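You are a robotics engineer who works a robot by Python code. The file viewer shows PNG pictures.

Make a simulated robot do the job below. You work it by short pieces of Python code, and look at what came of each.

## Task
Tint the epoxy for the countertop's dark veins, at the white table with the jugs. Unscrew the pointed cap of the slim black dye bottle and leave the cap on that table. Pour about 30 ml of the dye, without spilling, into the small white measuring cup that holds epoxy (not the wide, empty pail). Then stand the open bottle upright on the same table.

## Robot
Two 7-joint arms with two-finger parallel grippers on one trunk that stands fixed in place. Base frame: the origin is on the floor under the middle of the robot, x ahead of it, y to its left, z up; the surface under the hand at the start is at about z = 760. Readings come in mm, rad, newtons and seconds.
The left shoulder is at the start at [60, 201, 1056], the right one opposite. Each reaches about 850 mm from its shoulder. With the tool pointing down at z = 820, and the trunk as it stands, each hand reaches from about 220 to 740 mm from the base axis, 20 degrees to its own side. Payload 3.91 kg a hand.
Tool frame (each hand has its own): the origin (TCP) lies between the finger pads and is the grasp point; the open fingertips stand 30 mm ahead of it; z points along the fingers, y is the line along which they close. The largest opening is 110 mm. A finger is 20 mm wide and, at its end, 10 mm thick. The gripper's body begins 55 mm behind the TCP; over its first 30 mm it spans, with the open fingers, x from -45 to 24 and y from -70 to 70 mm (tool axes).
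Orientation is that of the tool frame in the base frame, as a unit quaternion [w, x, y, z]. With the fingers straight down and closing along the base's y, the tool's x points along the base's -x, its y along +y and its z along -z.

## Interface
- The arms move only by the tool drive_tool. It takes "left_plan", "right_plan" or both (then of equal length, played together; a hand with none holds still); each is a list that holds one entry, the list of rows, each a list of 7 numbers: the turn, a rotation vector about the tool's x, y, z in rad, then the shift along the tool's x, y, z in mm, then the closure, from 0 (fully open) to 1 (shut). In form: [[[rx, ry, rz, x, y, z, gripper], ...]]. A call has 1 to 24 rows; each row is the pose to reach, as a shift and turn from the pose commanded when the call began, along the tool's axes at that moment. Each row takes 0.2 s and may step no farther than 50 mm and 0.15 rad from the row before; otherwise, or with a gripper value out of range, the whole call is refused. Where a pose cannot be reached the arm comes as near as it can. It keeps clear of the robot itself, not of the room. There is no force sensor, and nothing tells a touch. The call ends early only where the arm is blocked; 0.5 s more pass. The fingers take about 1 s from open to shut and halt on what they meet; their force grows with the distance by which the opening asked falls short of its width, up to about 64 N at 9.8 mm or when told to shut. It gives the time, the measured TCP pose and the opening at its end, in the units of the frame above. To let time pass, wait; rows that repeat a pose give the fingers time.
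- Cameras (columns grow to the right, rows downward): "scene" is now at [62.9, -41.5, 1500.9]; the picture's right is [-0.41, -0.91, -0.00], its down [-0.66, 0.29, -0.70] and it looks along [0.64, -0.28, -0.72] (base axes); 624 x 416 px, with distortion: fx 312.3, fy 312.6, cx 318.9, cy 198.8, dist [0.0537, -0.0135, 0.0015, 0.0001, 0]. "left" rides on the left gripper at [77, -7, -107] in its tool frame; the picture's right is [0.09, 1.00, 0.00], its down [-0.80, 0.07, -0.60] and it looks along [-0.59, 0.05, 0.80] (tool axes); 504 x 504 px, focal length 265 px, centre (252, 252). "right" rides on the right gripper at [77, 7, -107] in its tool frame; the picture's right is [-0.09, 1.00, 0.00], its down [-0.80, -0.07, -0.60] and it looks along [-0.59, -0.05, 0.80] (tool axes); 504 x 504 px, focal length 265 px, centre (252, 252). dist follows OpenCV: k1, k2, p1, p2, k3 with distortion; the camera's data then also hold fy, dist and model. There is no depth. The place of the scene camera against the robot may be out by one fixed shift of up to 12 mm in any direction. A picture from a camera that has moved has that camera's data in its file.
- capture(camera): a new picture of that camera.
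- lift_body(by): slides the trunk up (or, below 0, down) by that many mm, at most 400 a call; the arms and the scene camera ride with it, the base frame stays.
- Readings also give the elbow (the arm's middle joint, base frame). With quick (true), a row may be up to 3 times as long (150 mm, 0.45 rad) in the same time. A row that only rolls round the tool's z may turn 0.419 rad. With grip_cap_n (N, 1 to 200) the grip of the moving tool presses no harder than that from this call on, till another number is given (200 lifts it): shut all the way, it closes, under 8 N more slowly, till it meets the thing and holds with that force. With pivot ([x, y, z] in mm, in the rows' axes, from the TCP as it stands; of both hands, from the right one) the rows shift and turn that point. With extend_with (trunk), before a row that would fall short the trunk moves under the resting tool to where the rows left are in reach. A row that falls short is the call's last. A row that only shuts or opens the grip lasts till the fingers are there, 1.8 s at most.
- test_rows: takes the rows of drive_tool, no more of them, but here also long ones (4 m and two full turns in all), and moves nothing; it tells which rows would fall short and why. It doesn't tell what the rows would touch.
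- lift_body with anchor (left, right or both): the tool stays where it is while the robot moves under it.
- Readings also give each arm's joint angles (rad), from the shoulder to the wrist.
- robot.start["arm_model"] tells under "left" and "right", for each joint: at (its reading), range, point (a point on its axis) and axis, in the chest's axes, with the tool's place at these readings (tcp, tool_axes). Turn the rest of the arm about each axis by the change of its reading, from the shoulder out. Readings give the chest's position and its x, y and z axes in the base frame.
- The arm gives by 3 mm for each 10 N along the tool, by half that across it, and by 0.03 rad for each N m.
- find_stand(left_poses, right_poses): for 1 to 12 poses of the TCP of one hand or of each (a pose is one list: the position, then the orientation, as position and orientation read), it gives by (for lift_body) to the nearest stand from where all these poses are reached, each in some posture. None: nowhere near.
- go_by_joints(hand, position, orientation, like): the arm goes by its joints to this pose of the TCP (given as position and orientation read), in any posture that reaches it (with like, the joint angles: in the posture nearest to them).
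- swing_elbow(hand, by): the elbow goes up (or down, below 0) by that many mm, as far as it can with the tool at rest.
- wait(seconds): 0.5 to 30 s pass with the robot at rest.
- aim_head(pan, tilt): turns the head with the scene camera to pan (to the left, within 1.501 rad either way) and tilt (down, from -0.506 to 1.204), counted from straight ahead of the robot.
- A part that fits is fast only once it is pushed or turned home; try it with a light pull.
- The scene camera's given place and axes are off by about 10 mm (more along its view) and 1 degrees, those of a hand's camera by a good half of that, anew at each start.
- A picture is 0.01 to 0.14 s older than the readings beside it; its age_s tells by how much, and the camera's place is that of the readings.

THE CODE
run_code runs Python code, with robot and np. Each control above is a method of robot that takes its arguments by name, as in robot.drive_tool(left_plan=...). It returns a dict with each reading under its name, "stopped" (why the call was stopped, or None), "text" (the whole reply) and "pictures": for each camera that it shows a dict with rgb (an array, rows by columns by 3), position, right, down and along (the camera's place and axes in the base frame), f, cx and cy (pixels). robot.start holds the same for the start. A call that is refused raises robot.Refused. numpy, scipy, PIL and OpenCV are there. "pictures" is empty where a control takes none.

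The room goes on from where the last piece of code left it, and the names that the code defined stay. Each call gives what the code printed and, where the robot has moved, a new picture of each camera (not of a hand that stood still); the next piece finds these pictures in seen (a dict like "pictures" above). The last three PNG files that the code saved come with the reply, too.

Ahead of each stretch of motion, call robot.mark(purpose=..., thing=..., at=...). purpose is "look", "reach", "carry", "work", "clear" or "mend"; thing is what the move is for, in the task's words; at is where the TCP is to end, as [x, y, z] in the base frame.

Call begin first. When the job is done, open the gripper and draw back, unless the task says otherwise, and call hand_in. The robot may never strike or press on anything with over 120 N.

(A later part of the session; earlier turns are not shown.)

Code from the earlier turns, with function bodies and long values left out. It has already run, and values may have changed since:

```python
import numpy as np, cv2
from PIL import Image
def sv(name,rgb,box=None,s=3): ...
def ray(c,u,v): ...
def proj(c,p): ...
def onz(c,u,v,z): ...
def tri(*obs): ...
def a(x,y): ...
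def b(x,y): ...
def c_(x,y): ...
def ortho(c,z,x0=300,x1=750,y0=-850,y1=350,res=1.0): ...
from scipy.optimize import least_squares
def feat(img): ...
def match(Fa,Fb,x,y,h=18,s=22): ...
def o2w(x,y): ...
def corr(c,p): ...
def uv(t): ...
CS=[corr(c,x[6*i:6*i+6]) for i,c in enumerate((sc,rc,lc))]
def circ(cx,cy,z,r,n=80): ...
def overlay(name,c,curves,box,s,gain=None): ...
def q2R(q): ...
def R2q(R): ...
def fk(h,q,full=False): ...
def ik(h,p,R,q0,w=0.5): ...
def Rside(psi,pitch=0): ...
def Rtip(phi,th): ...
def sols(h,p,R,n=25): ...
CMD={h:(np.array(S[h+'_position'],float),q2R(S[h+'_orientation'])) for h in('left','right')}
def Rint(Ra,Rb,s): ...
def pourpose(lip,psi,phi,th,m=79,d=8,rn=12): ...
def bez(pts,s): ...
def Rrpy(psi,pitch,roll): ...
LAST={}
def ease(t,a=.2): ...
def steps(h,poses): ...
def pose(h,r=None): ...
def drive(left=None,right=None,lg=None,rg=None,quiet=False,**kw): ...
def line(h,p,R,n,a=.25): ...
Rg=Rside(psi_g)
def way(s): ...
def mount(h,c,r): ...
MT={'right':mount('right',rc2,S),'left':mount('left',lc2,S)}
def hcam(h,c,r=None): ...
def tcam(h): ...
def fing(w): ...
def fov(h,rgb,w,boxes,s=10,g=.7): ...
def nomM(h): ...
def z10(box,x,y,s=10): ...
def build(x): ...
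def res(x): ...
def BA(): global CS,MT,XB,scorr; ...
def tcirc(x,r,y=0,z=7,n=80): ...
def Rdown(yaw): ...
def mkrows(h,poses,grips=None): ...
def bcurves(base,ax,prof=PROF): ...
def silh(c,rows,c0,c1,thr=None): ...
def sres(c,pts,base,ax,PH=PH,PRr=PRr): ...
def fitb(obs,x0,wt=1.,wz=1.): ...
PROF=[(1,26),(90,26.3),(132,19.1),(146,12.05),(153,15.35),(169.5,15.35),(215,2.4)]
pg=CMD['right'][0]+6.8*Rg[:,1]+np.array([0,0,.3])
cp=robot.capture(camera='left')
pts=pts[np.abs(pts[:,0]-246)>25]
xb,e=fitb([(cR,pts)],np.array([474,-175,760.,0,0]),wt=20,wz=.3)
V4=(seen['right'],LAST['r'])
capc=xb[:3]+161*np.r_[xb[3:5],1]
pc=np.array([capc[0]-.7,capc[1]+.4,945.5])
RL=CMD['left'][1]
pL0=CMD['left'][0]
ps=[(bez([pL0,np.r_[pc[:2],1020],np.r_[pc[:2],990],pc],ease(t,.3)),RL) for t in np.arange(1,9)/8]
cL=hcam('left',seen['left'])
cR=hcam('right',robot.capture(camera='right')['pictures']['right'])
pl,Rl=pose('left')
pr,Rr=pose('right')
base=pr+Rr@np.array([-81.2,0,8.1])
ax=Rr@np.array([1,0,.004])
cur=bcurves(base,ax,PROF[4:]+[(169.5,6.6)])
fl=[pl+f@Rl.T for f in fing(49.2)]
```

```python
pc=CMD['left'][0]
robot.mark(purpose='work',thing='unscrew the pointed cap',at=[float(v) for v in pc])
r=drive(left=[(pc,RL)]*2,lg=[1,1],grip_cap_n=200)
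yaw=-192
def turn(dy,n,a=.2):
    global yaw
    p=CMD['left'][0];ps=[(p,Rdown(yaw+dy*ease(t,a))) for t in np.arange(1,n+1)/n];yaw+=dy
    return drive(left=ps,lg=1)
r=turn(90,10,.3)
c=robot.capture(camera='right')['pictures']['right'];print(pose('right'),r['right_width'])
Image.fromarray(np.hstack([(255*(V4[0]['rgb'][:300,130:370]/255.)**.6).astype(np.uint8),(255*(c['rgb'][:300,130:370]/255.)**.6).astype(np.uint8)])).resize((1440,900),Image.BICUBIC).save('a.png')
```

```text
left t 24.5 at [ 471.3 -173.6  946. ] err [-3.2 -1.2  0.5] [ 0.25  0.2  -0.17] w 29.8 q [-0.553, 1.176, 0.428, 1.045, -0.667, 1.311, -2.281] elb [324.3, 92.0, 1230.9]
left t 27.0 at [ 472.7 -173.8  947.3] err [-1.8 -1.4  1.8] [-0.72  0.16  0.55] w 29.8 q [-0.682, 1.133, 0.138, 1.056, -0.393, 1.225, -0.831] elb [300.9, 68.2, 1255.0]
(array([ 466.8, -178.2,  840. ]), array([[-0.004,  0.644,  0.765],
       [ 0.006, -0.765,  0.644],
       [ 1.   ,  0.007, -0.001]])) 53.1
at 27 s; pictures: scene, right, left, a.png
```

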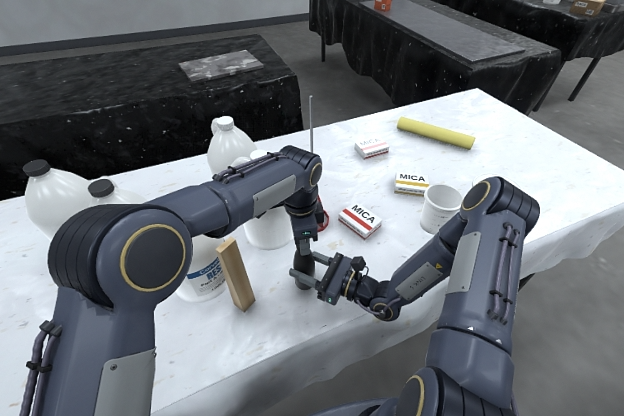

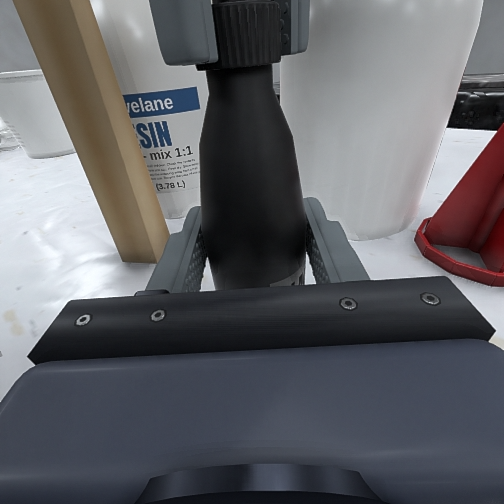

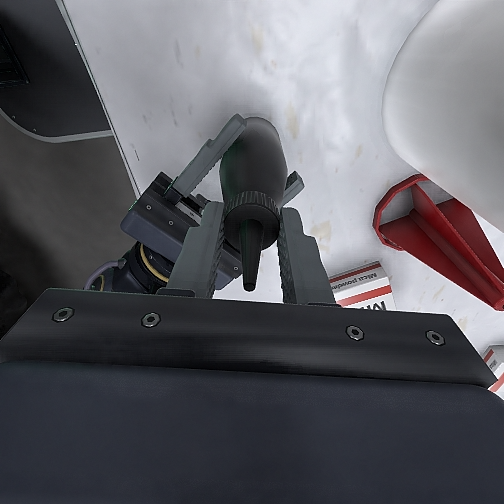

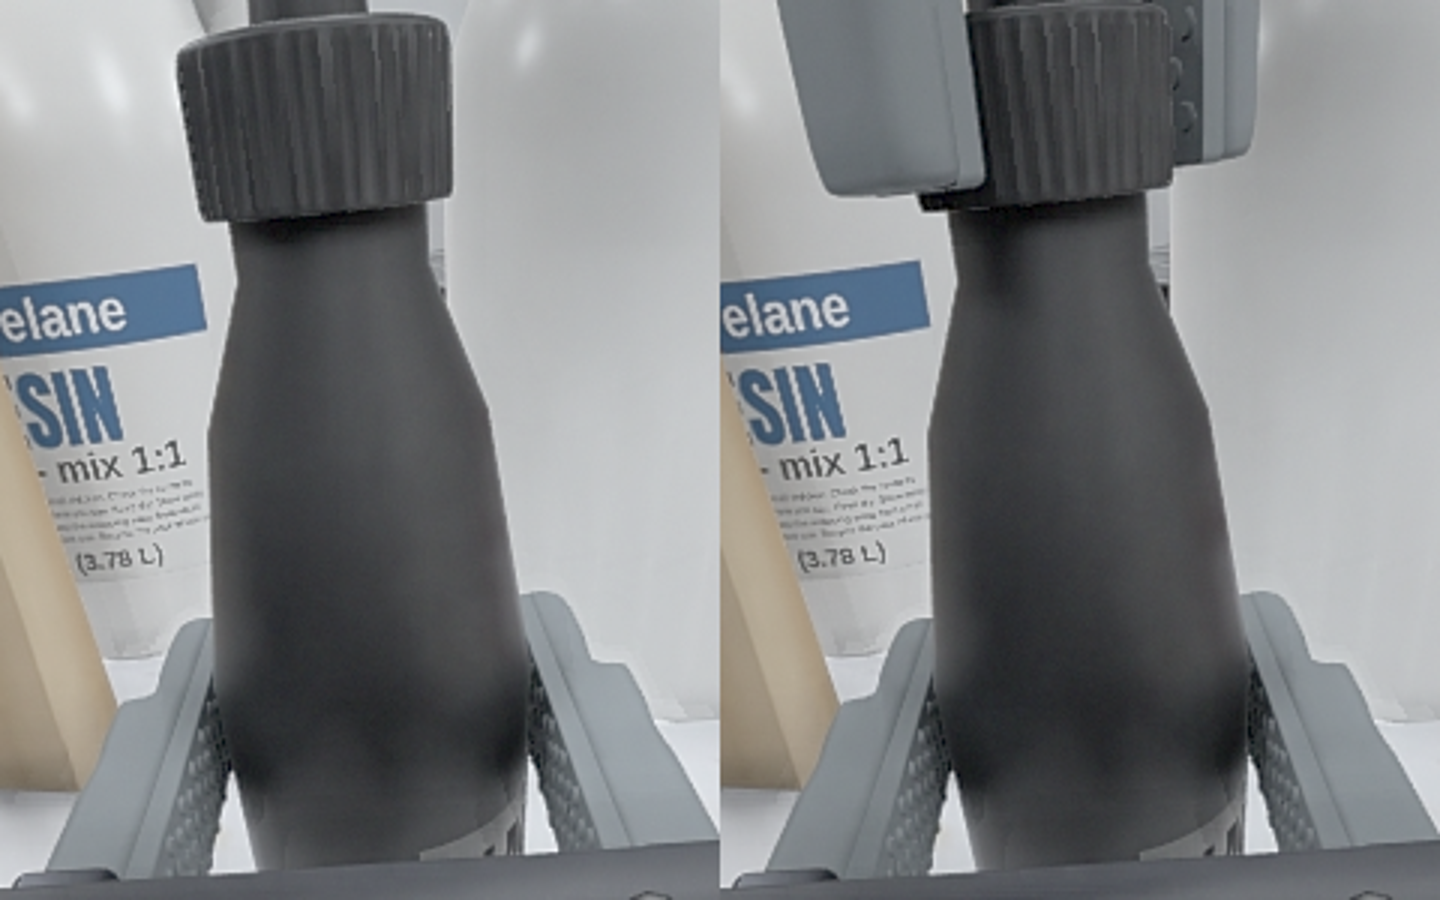

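```python
print([l for l in LAST['r']['text'].split('\n') if 'allow' in l])
c90=c
r=turn(230,16,.2)
c=robot.capture(camera='right')['pictures']['right'];print(pose('right'),r['right_width']);print([l for l in r['text'].split('\n') if 'allow' in l])
Image.fromarray(np.hstack([(255*(k['rgb'][:130,160:320]/255.)**.55).astype(np.uint8) for k in (V4[0],c90,c)])).resize((1920,520),Image.BICUBIC).save('a.png')
```

```text
["left joints allow a turn about the tool's z of: [2.443, -4.363]"]
left t 30.4 at [ 472.7 -172.6  948.7] err [-1.8 -0.2  3.2] [0.1  0.21 0.2 ] w 29.8 q [-1.056, 1.229, -0.677, 1.051, 0.393, 1.239, 2.768] elb [217.2, -21.3, 1255.3]
(array([ 466.5, -179.1,  841.1]), array([[-0.   ,  0.646,  0.763],
       [ 0.001, -0.763,  0.646],
       [ 1.   ,  0.001, -0.   ]])) 53.1
["left joints allow a turn about the tool's z of: [6.283, -0.349]"]
at 30 s; pictures: scene, right, left, a.png
```

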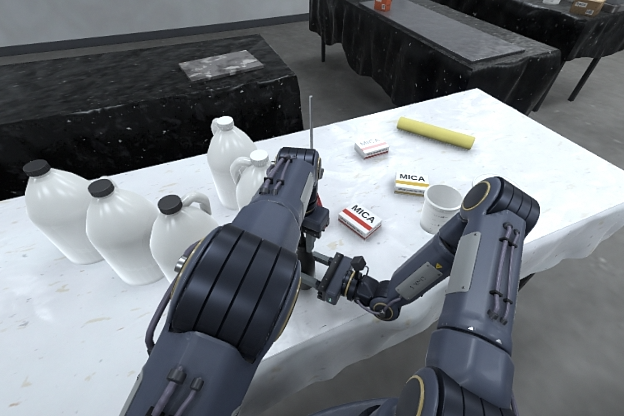

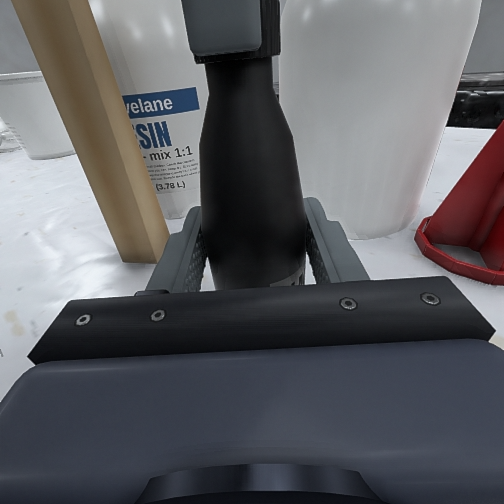

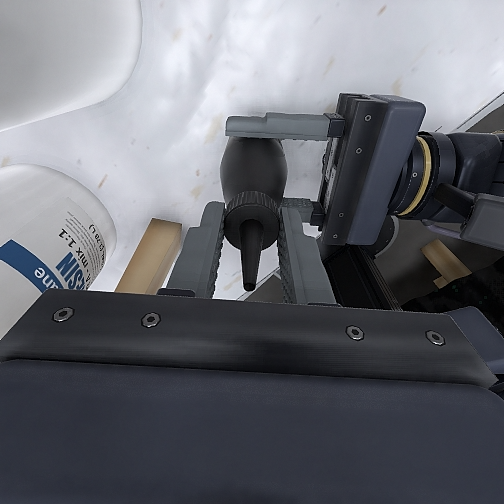

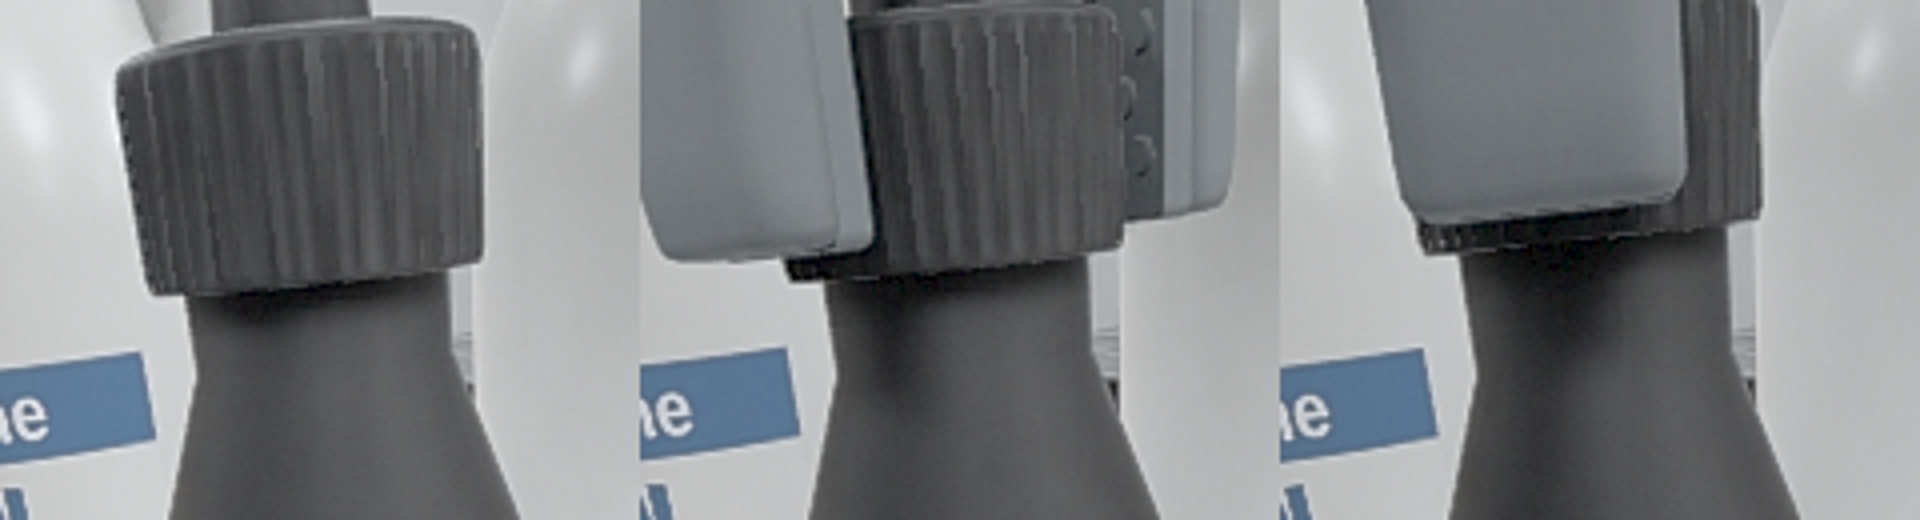

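```python
c320=c
pc=CMD['left'][0];RL=CMD['left'][1]
robot.mark(purpose='work',thing='lift the pointed cap off',at=[float(v) for v in pc+[0,0,9]])
r=drive(left=line('left',pc+[-.8,-.3,9],RL,3),lg=1)
c=robot.capture(camera='right')['pictures']['right'];print(pose('right')[0],r['right_width'])
Image.fromarray(np.hstack([(255*(k['rgb'][:130,160:320]/255.)**.55).astype(np.uint8) for k in (c320,c)])).resize((1280,520),Image.BICUBIC).save('a.png')
```

```text
left t 31.2 at [ 472.7 -172.   956.5] err [-1.   0.7  2. ] [ 0.15  0.31 -0.05] w 29.8 q [-1.059, 1.222, -0.679, 1.04, 0.387, 1.258, 2.77] elb [216.4, -19.7, 1258.3]
[ 467.6 -178.6  841.6] 53.1
at 31 s; pictures: scene, right, left, a.png
```

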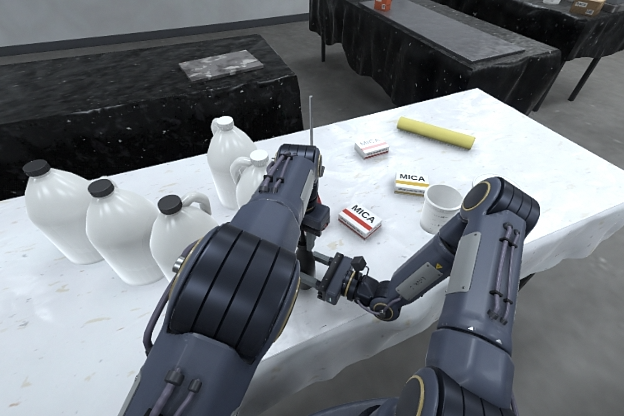

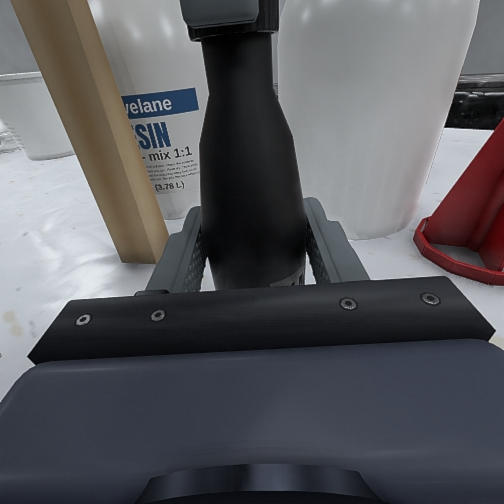

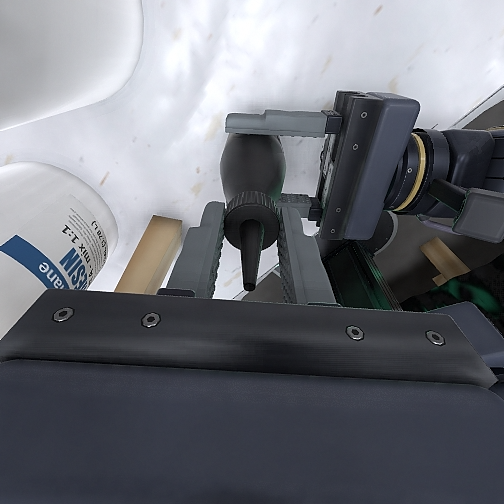

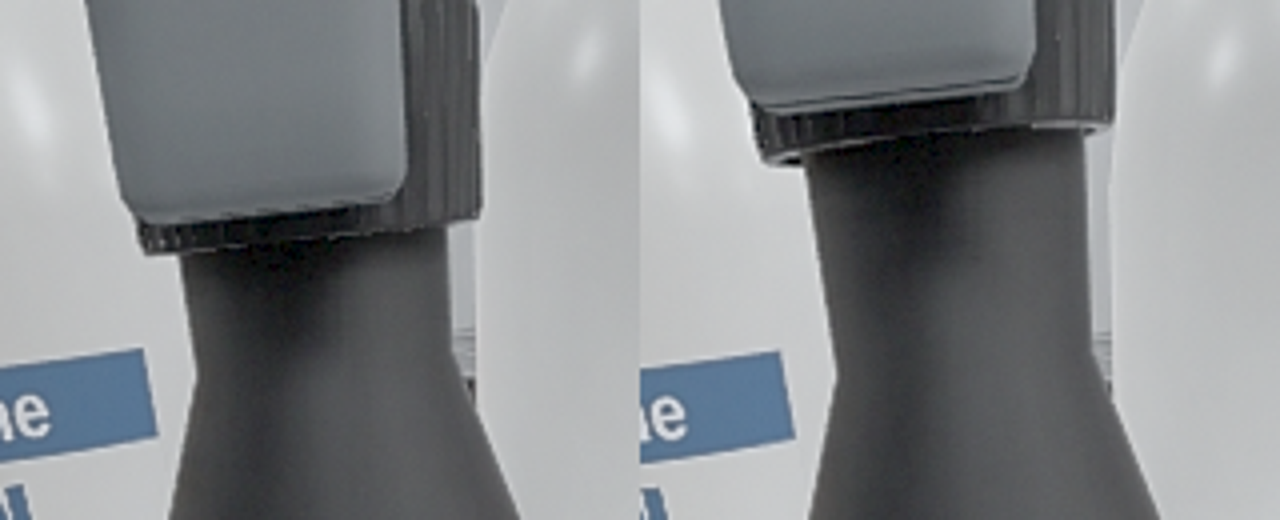

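```python
pL0,RL=CMD['left']
camoff=RL@MT['left'][0]
pv=np.r_[np.array([474.,-173.5])-camoff[:2]+3*RL[:2,0],990.]
print(pv)
robot.mark(purpose='carry',thing='pointed cap to the table',at=[390,95,792])
ps=[(bez([pL0,pL0+[0,0,28],pL0+[0,0,38],pv],ease(t,.25)),RL) for t in np.arange(1,9)/8]
r=drive(left=ps,lg=1)
cL=hcam('left',seen['left']) if False else hcam('left',robot.capture(camera='left')['pictures']['left'])
cRr=robot.capture(camera='right')['pictures']['right'];V5=(cRr,LAST['r'],cL)
u=proj(cL,np.array([474.5,-173.5,927]))[0];print(u)
sv('a.png',(255*(cL['rgb']/255.)**.5),(int(u[0])-50,max(0,int(u[1])-50),int(u[0])+50,int(u[1])+50),10)
sv('b.png',(255*(cRr['rgb']/255.)**.55),(160,0,320,130),6)
```

```text
[ 425.362 -119.559  990.   ]
left t 33.2 at [ 424.2 -117.5  991.9] err [-1.2  2.1  1.9] [ 0.15  0.31 -0.05] w 29.8 q [-1.178, 0.995, -0.723, 1.377, 0.342, 1.175, 2.717] elb [168.9, 15.4, 1320.1]
[253.939  56.584]
at 33 s; pictures: scene, right, left, a.png, b.png
```

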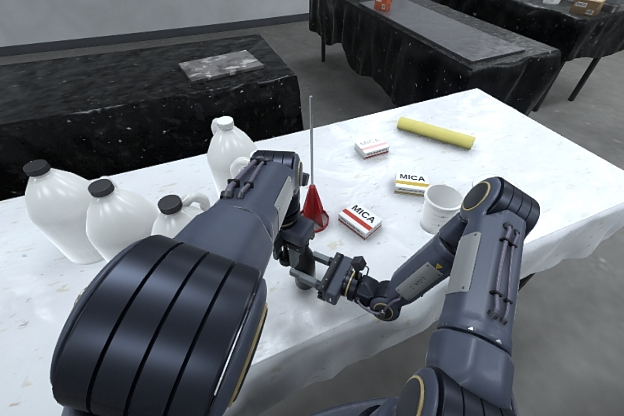

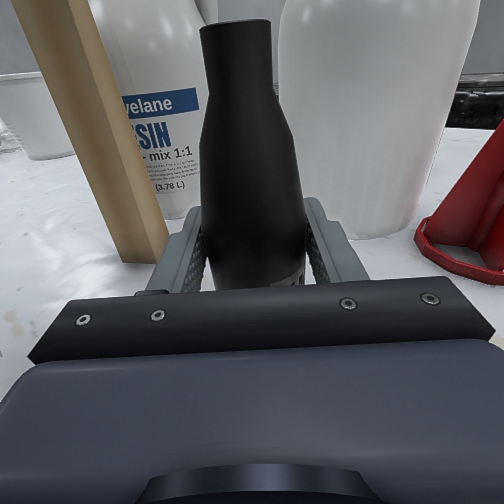

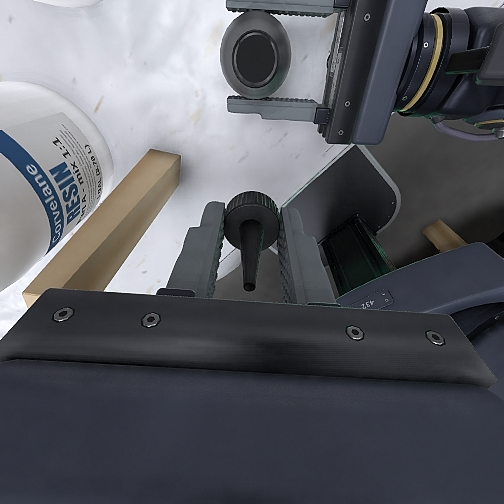

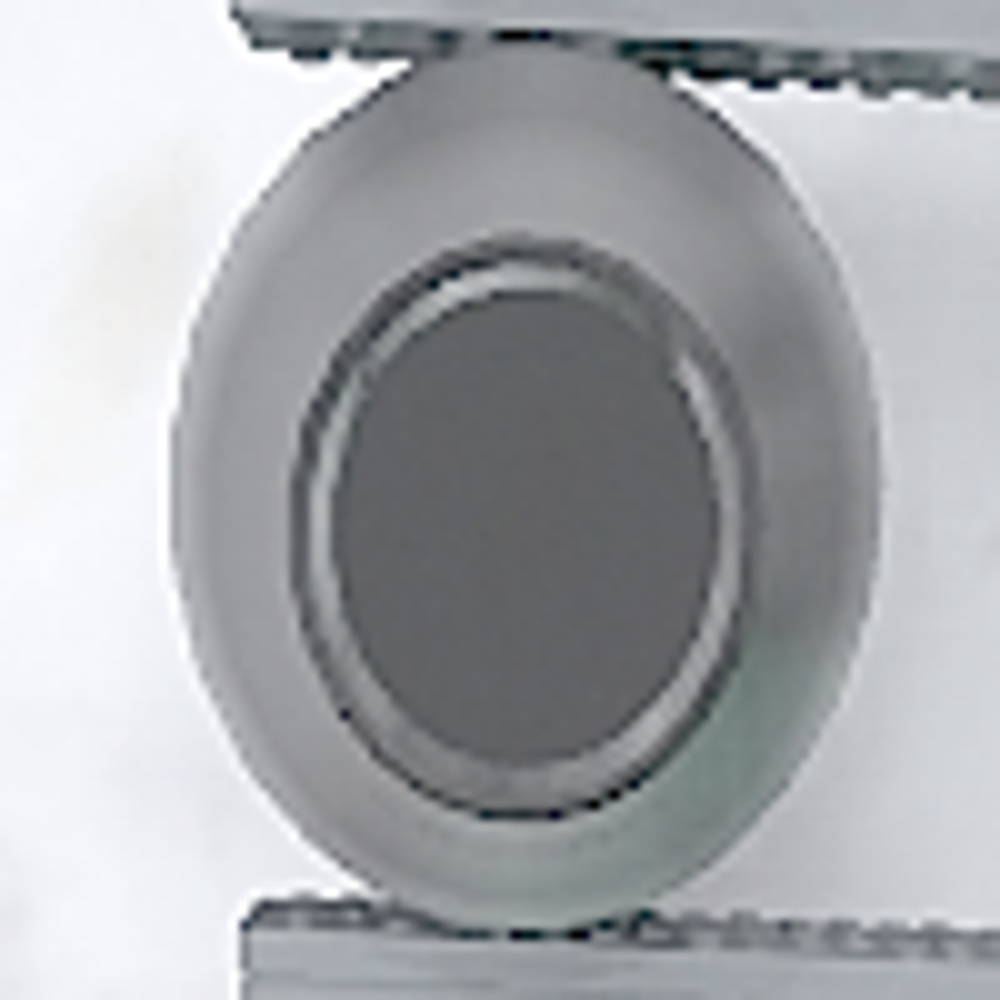

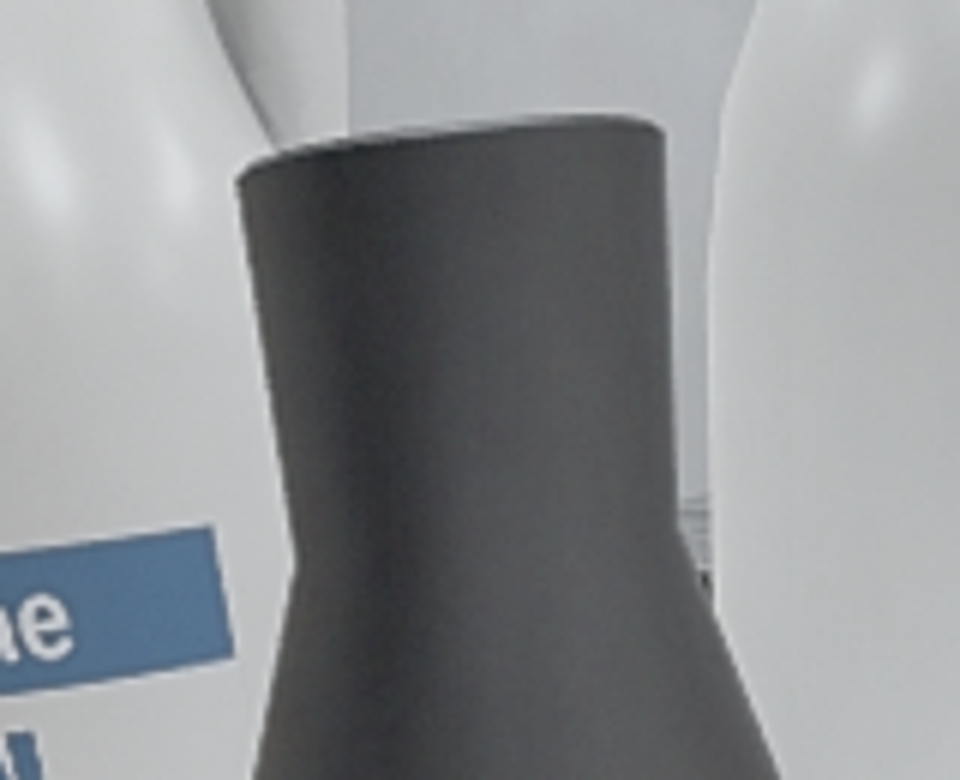

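```python
pL0,RL=CMD['left'];pcap=np.array([392,100,790.5]);n=20
ps=[]
for t in np.arange(1,n+1)/n:
    s=ease(t,.25)
    ps.append((bez([pL0,[375,-70,1000],[370,60,1010],[392,105,900],[392,100,830],pcap],s),Rdown(yaw*(1-ease(min(1,t/.9),.1)))))
print(steps('left',ps))
blk=np.array([[457,-4],[477,-38],[508,-19],[488,15]],float)
bp=np.array([np.r_[blk[i]+(blk[(i+1)%4]-blk[i])*u,z] for i in range(4) for u in np.linspace(0,1,5) for z in np.linspace(760,1003,30)])
def boxd(q,lo,hi): return np.linalg.norm(np.maximum(np.maximum(lo-q,q-hi),0),axis=1)
def handd(p,R,pts,w=110):
    q=(pts-p)@R
    return min(boxd(q,np.array([-10,-w/2-17,-55]),np.array([10,w/2+17,30])).min(),boxd(q,np.array([-45,-70,-125]),np.array([24,70,-55])).min(),boxd(q,np.array([-50,-55,-260]),np.array([50,55,-110])).min(),boxd(q,np.array([50,-32,-140]),np.array([105,32,-85])).min())
print([round(handd(p,R,bp,30)) for p,R in ps]);print([p.round() for p,R in ps[-5:]])
t=robot.test_rows(left_plan=[mkrows('left',ps)]);print(t['text'])
if 'short' not in t['text'] and min(handd(p,R,bp,30) for p,R in ps)>25 and steps('left',ps)[1]<.15:
    r=drive(left=ps,lg=1);yaw=0
```

```text
(np.float64(27.703889824914995), 0.13790255818226846)
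[47, 46, 46, 47, 46, 42, 35, 24, 17, 24, 34, 41, 47, 46, 43, 41, 40, 39, 39, 39]
[array([392., 100., 815.]), array([392., 100., 803.]), array([392., 100., 796.]), array([392., 100., 792.]), array([392., 100., 790.])]
every row is in reach
at 33 s; pictures: scene
```

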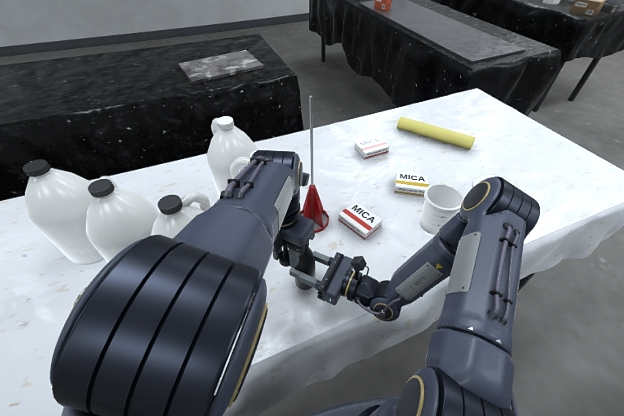

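```python
pcap=np.array([385,108,790.5]);ps=[]
for t in np.arange(1,n+1)/n:
    s=ease(t,.25)
    ps.append((bez([pL0,[350,-70,1015],[335,70,1040],[380,115,910],[385,108,830],pcap],s),Rdown(yaw*(1-ease(min(1,t/.9),.1)))))
dd=[round(handd(p,R,bp,30)) for p,R in ps];print(dd,steps('left',ps))
t=robot.test_rows(left_plan=[mkrows('left',ps)]);print(t['text'])
if 'short' not in t['text'] and min(dd)>30:
    robot.mark(purpose='carry',thing='pointed cap to the table',at=[float(v) for v in pcap])
    r=drive(left=ps,lg=1);yaw=0
```

```text
[48, 49, 53, 56, 59, 59, 55, 50, 45, 45, 52, 58, 61, 58, 55, 52, 50, 50, 50, 50] (np.float64(29.788505184446052), 0.13790255818226846)
every row is in reach
left t 38.1 at [382.8 110.1 792.4] err [-2.2  2.1  1.9] [0.   0.34 0.11] w 29.8 q [-0.454, 0.899, -0.302, 2.046, -0.323, 0.328, 0.567] elb [297.2, 165.5, 1293.6]
at 38 s; pictures: scene, right, left
```

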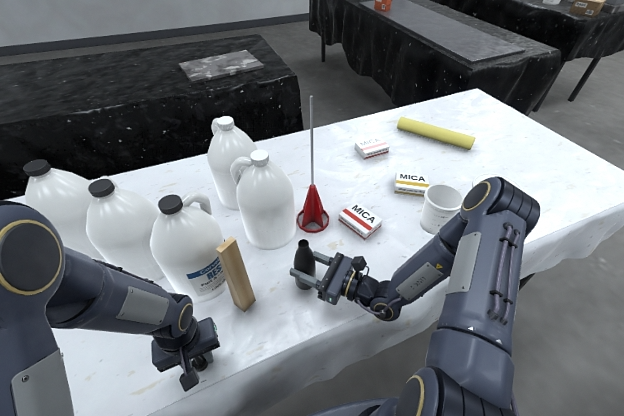

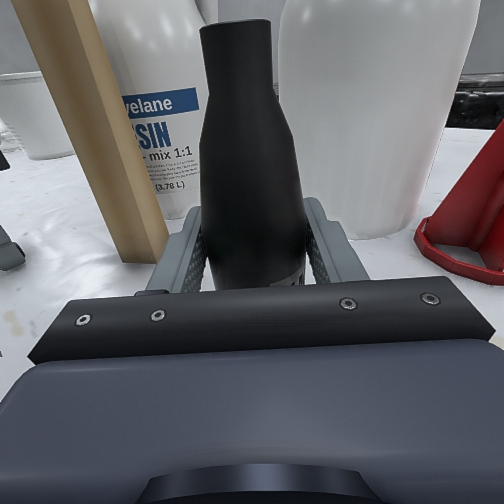

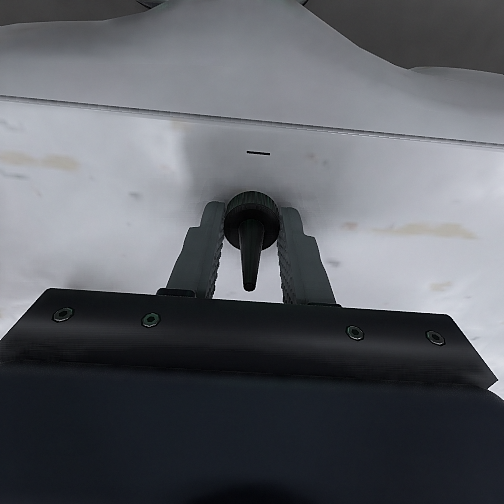

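```python
cL=hcam('left',seen['left'])
sv('a.png',seen['left']['rgb'],(170,110,490,270),4)
print(onz(cL,258,153,760))
for z in (755,758,760,762,765):
    o1=ortho(cL,z,340,460,170,270,.5);o0=ortho(CS[2],z,340,460,170,270,.5)
    f1,f0=[cv2.GaussianBlur(o.astype(np.float32)[...,2]-o.astype(np.float32)[...,0],(0,0),2) for o in(o1,o0)]
    rr=cv2.matchTemplate(f0,f1[140:200,20:180].copy(),cv2.TM_CCOEFF_NORMED);_,m,_,(i,j)=cv2.minMaxLoc(rr);print(z,(i-20)*.5,(j-140)*.5,round(m,2))
Image.fromarray(np.vstack([ortho(cL,760,320,440,0,280,.25),ortho(CS[2],760,320,440,0,280,.25)])).save('b.png')
```

```text
[345.89  110.221 760.   ]
755 2.5 1.0 0.97
758 1.0 0.0 0.95
760 0.0 -1.0 0.93
762 -1.0 -1.5 0.91
765 -2.5 -3.0 0.88
at 38 s; pictures: a.png, b.png
```

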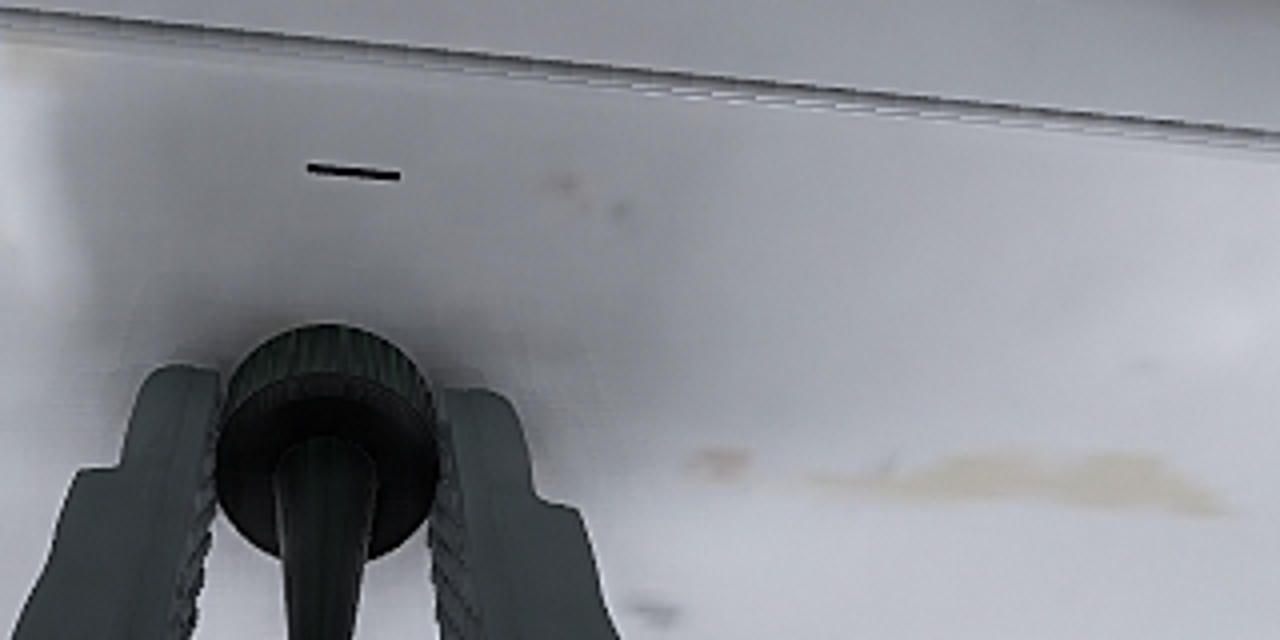

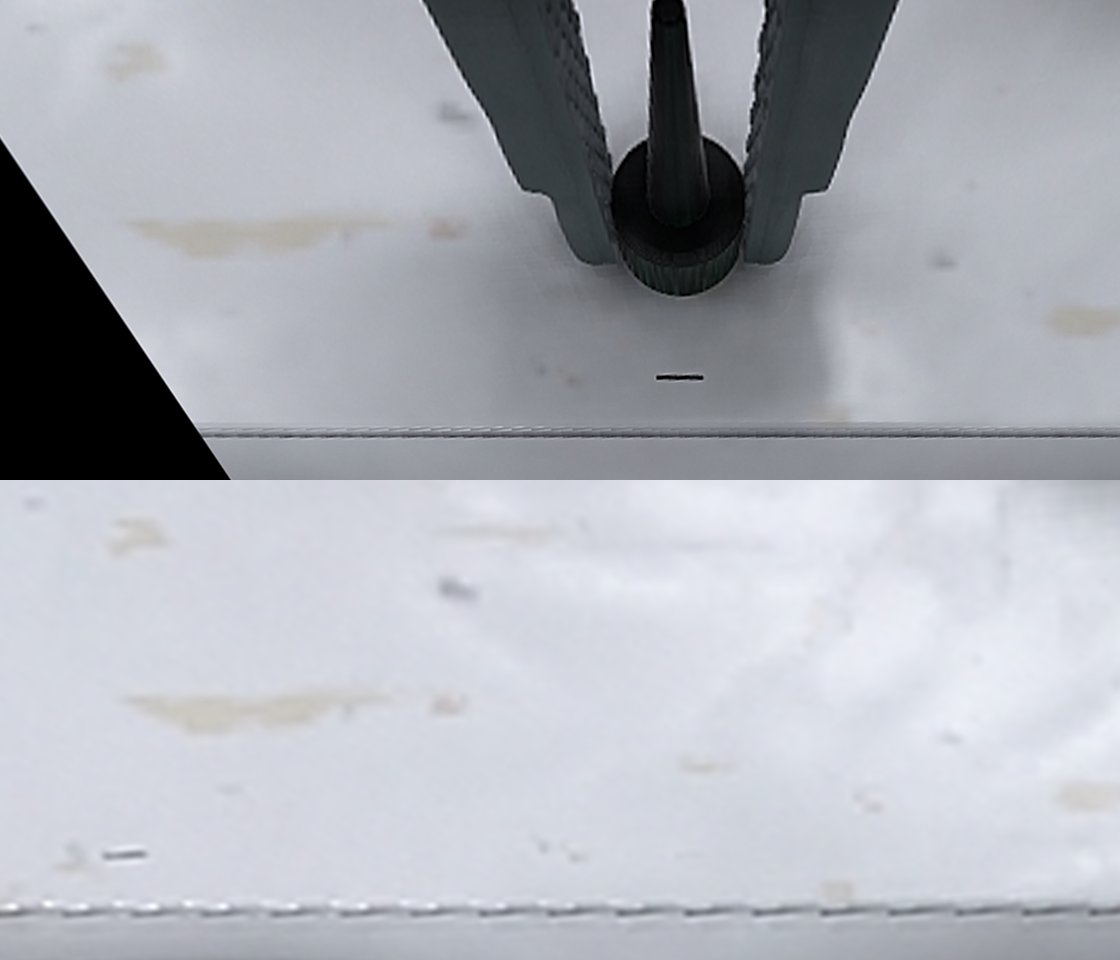

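```python
pL0,RL=CMD['left'];pd=pL0+[0,0,-1.7];pup=np.array([378,125,930.])
robot.mark(purpose='clear',thing='pointed cap',at=[float(v) for v in pup])
ps=[(pd,RL)]*4+[(bez([pd,pd+[0,0,90],pup],ease(t,.3)),RL) for t in np.arange(1,8)/7]
r=drive(left=ps,lg=[1,1,.45,.45]+[.45]*7)
```

```text
left t 41.4 at [376.  124.3 929.1] err [-2.  -0.7 -0.9] [0.11 0.34 0.11] w 61.1 q [-0.546, 0.473, -0.293, 2.066, -0.304, 0.744, 0.518] elb [193.5, 227.2, 1366.1]
at 41 s; pictures: scene, left
```

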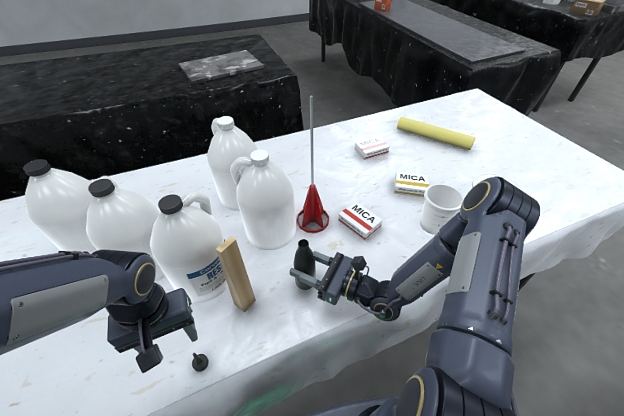

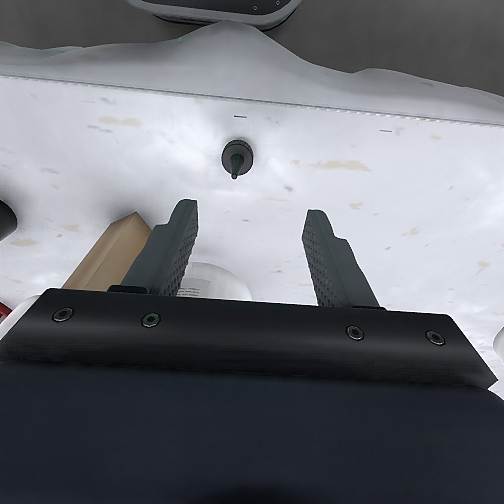

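```python
def rz(c,pts,z): return np.array([onz(c,u,v,z) for u,v in pts])
inR=[z10((60,160),*p) for p in((196,540),(230,440),(320,385),(400,378),(520,408),(640,475),(730,560),(215,640),(290,735),(400,822),(470,855))]
liq=[z10((60,160),*p) for p in((458,400),(478,460),(518,515),(550,543),(612,583),(680,607),(750,612))]
bas=[z10((60,160),*p) for p in((640,166),(720,152),(820,188),(900,262),(945,345))]
ca=lambda x,y:np.array([405+(x-800)/8-.5,165+y/8-.5])
inS=[ca(*p) for p in((977,235),(1010,187),(1075,170),(1160,186),(1235,235),(1258,285),(1230,332),(1160,348),(1080,333),(1010,292))]
basS=[ca(*p) for p in((935,500),(985,541),(1050,556),(1110,540))]
def f(x):
    cx,cy,zr,ri,rb=x
    g=lambda c,p,z,r:np.linalg.norm(rz(c,p,z)[:,:2]-[cx,cy],axis=1)-r
    return np.r_[g(CS[1],inR,zr,ri),.6*g(CS[0],inS,zr,ri),g(CS[1],bas,760,rb),.6*g(CS[0],basS,760,rb)]
s=least_squares(f,[494,-608,883,47,39]);CUP=s.x;print(CUP,s.fun.round(1))
cx,cy,zr,ri,rb=CUP
s=least_squares(lambda x:np.linalg.norm(rz(CS[1],liq,x[0])[:,:2]-[cx,cy],axis=1)-(rb-1.5+(ri-rb+1.5)*(x[0]-760)/(zr-760)),[810]);print(s.x,s.fun.round(1))
# bottle
cRr=hcam('right',V5[0],V5[1]);pr,Rr=pose('right',V5[1]);ct=tcam('right');ct['rgb']=V5[0]['rgb']
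MX=85.0
overlay('a.png',ct,[tcirc(MX,12.05,0,8.8),tcirc(MX-20.5,12.05,0,8.7),tcirc(-81.2+132,19.1,0,8.6),tcirc(8.8,26.3,0,8.4)],(170,0,330,240),5,.55)
BH=np.array([2,90,132,146,166.2]);BR=np.array([24.3,24.3,17.1,10.05,10.05])
def vol(th,head=0,BR=BR):
    t=np.radians(th);h=np.linspace(BH[0],BH[-1],800);r=np.interp(h,BH,BR)
    lev=BH[-1]*np.cos(t)-BR[-1]*np.sin(t)+head
    u=np.clip((lev-h*np.cos(t))/np.sin(t)/r,-1,1)
    return np.trapezoid(r*r*(np.pi/2+np.arcsin(u)+u*np.sqrt(1-u*u)),h)/1000
print([(t,round(float(vol(t)),1)) for t in (1,20,40,50,55,60,65,70,72,74,76,78,80,82,84,86,88,90,92,94,96)])
```

```text
[ 499.657 -613.901  878.755   46.864   42.081] [ 0.6  1.5  1.5  0.8 -0.9 -1.6 -0.4  0.8 -0.7  0.8  2.   0.8 -1.1 -2.1 -2.5 -1.4 -0.3  0.1 -0.4 -0.5  0.2 -2.   0.3  0.5 -0.   0.8  0.6  1.1  0.2
 -1.1]
[794.462] [-0.8 -0.1  0.1 -0.1  0.1  0.4  0.3]
[(1, 235.0), (20, 233.9), (40, 232.4), (50, 231.2), (55, 229.8), (60, 227.2), (65, 222.5), (70, 212.9), (72, 207.0), (74, 199.4), (76, 189.4), (78, 175.7), (80, 157.6), (82, 137.2), (84, 115.8), (86, 94.1), (88, 72.8), (90, 52.4), (92, 33.8), (94, 18.0), (96, 7.3)]
at 41 s; pictures: a.png
```

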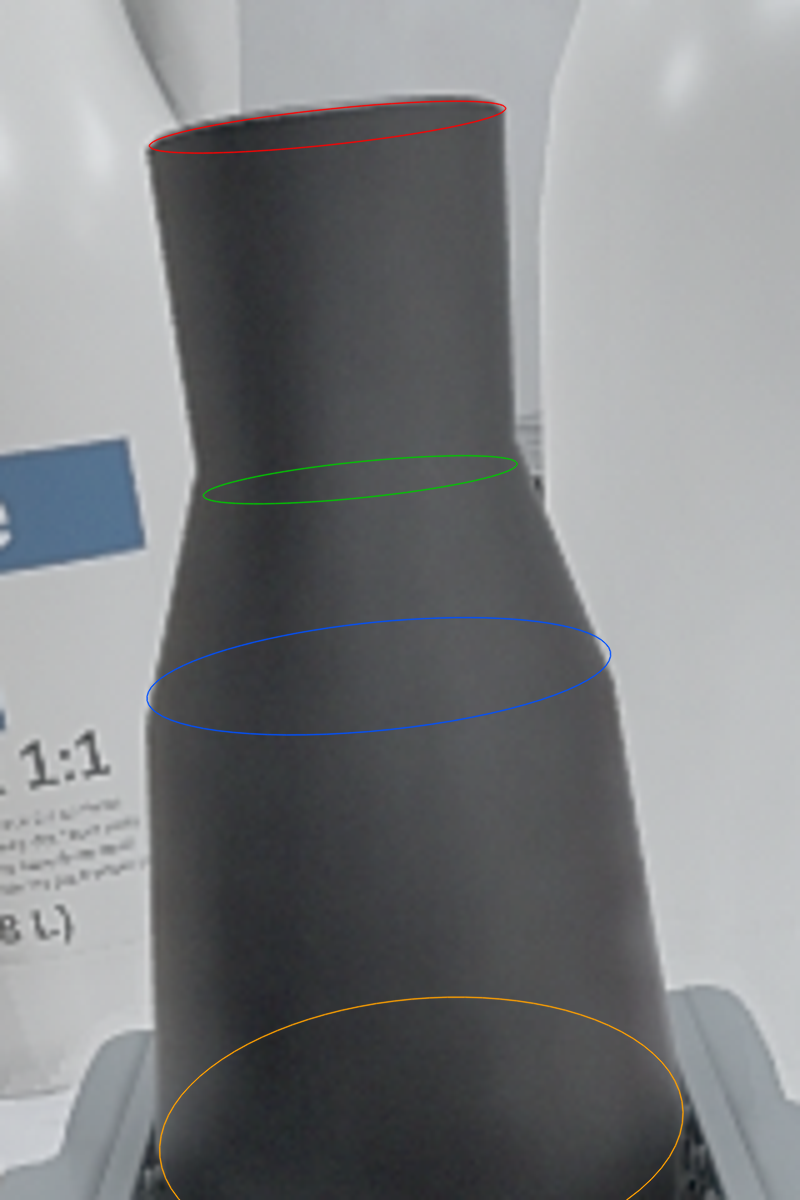

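```python
MOUTH=np.array([85.1,0,8.8]);BASE=np.array([-81.2,0,8.1])
def pourpose(lip,psi,phi,th,rn=10):
    T=Rtip(phi,th);R=T@Rside(psi)
    off=T@np.array([rn*np.cos(np.radians(phi)),rn*np.sin(np.radians(phi)),0])+R@MOUTH
    return np.array(lip)-off,R
BPH=np.array([0,90,132,146,166.3]);BPR=np.array([26.3,26.3,19.1,12.05,12.05])
def botd(p,R,pts):
    q=(pts-p)@R-BASE;h=q[:,0];rr=np.linalg.norm(q[:,1:]-[0,.4],axis=1)
    return np.hypot(np.maximum(rr-np.interp(h,BPH,BPR),0),np.maximum(np.maximum(-h,h-166.3),0))
def cuppts(cx,cy,zr,ro,rb): return np.vstack([circ(cx,cy,z,rb+(ro-rb)*(z-760)/(zr-760)) for z in np.linspace(760,zr,10)]+[circ(cx,cy,zr,ro-5)])
cp_=cuppts(cx,cy,zr,53,42);pail=cuppts(468,-778,875,75,68)
def simview(p,R,zl=797):
    t,M=MT['right'];o=p+R@t;A=R@M
    u,v=np.meshgrid(np.arange(0,504,2),np.arange(0,290,2));d=np.stack([(u-252)/265.4,(v-252)/265.4,np.ones(u.shape)],-1)@A.T
    img=np.full(u.shape+(3,),200,np.uint8)
    def hit(z): tt=(z-o[2])/d[...,2];q=o+tt[...,None]*d;return np.where(tt>0,np.hypot(q[...,0]-cx,q[...,1]-cy),1e9)
    r0=hit(zr);img[r0<52]=255;img[r0<47]=150;img[(r0<47)&(hit(zl)<42)]=(160,120,20)
    dn=(d/np.linalg.norm(d,axis=-1,keepdims=True)).reshape(-1,3);m=np.zeros(len(dn),bool)
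    for tt in np.arange(85,210,3): 
        pts=o+tt*dn;q=(pts-p)@R;m|=botd(p,R,pts)<=0;m|=(abs(q[:,0])<10)&(abs(q[:,1])<37)&(q[:,2]<30)&(abs(q[:,1])>26)
    img[m.reshape(u.shape)]=30;return img
rows=[]
for psi,phi in((-50,-5),(-55,-20),(-55,0)):
    row=[]
    for th,z in((65,925),(75,914),(82,907),(90,901)):
        lip=np.r_[np.array([cx,cy])-10*np.array([np.cos(np.radians(phi)),np.sin(np.radians(phi))]),z]
        p,R=pourpose(lip,psi,phi,th);print(psi,phi,th,p.round(),'bottle-cup',botd(p,R,cp_).min().round(),'hand-cup',handd(p,R,cp_,53).round(),'pail',botd(p,R,pail).min().round(),handd(p,R,pail,53).round())
        row.append(simview(p,R))
    rows.append(np.hstack(row))
sv('a.png',np.vstack(rows),None,2)
```

```text
-50 -5 65 [ 407. -600.  904.] bottle-cup 11.0 hand-cup 14.0 pail 83.0 77.0
-50 -5 75 [ 404. -599.  908.] bottle-cup 11.0 hand-cup 24.0 pail 83.0 79.0
-50 -5 82 [ 404. -599.  911.] bottle-cup 11.0 hand-cup 29.0 pail 83.0 80.0
-50 -5 90 [ 405. -599.  917.] bottle-cup 12.0 hand-cup 32.0 pail 84.0 82.0
-55 -20 65 [ 413. -577.  905.] bottle-cup 11.0 hand-cup 17.0 pail 100.0 94.0
-55 -20 75 [ 411. -576.  909.] bottle-cup 11.0 hand-cup 25.0 pail 95.0 95.0
-55 -20 82 [ 411. -576.  912.] bottle-cup 11.0 hand-cup 29.0 pail 92.0 96.0
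-55 -20 90 [ 412. -577.  918.] bottle-cup 12.0 hand-cup 32.0 pail 89.0 97.0
-55 0 65 [ 406. -607.  903.] bottle-cup 11.0 hand-cup 12.0 pail 76.0 76.0
-55 0 75 [ 404. -607.  907.] bottle-cup 11.0 hand-cup 23.0 pail 77.0 78.0
-55 0 82 [ 403. -607.  910.] bottle-cup 11.0 hand-cup 28.0 pail 78.0 79.0
-55 0 90 [ 405. -607.  916.] bottle-cup 12.0 hand-cup 32.0 pail 78.0 81.0
at 41 s; pictures: none, as the robot has not moved
```

View /workdir/runs/start0/a.png

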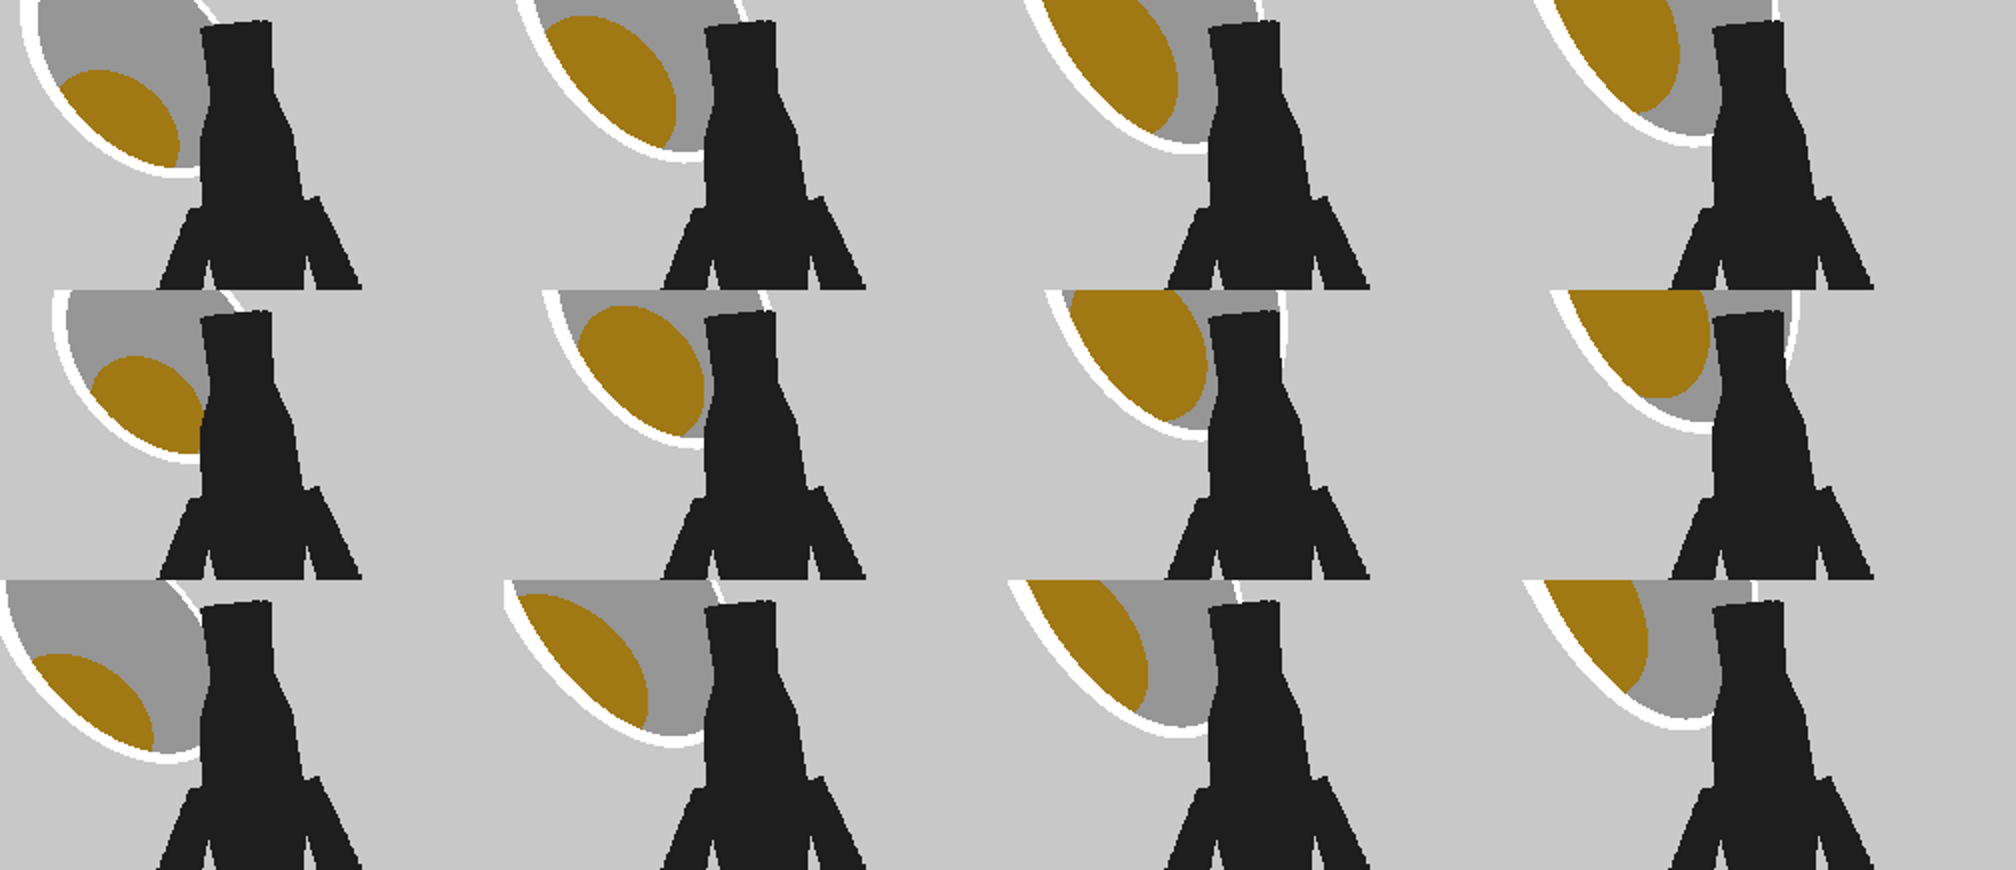

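```python
pR0=CMD['right'][0]
robot.mark(purpose='carry',thing='open dye bottle to the measuring cup',at=[405,-590,915])
r=drive(right=line('right',pR0+[0,0,27],Rg,5,.4),rg=1)
c=robot.capture(camera='right')['pictures']['right']
def inhand(c):
    ct=tcam('right');ct['rgb']=c['rgb'];pts=silh(ct,list(range(32,190,5)),175,320);pts=pts[np.abs(pts[:,0]-243)>25]
    def f(x): return np.r_[sres(ct,pts,x[:3],np.r_[1,x[3:5]],BPH,BPR),5*x[3:5]]
    s=least_squares(f,np.r_[BASE,0,0],loss='soft_l1',f_scale=.3,x_scale=[1,1,1,.01,.01]);return s.x,s.x[:3]+166.3*np.r_[1,s.x[3:5]]
print(inhand(V5[0]),inhand(c))
```

```text
right t 42.7 at [ 467.3 -180.2  867.9] err [ 0.5 -1.4  2.6] [-0.12 -0.13  0.02] w 53.1 q [0.798, 1.052, 0.227, 2.08, 1.792, 1.154, -0.302] elb [267.0, -457.4, 1141.4]
(array([-81.248,   0.029,   9.568,  -0.001,  -0.009]), array([85.052, -0.151,  8.121])) (array([-80.984,  -0.048,  10.424,  -0.001,  -0.014]), array([85.316, -0.162,  8.056]))
at 43 s; pictures: scene, right
```

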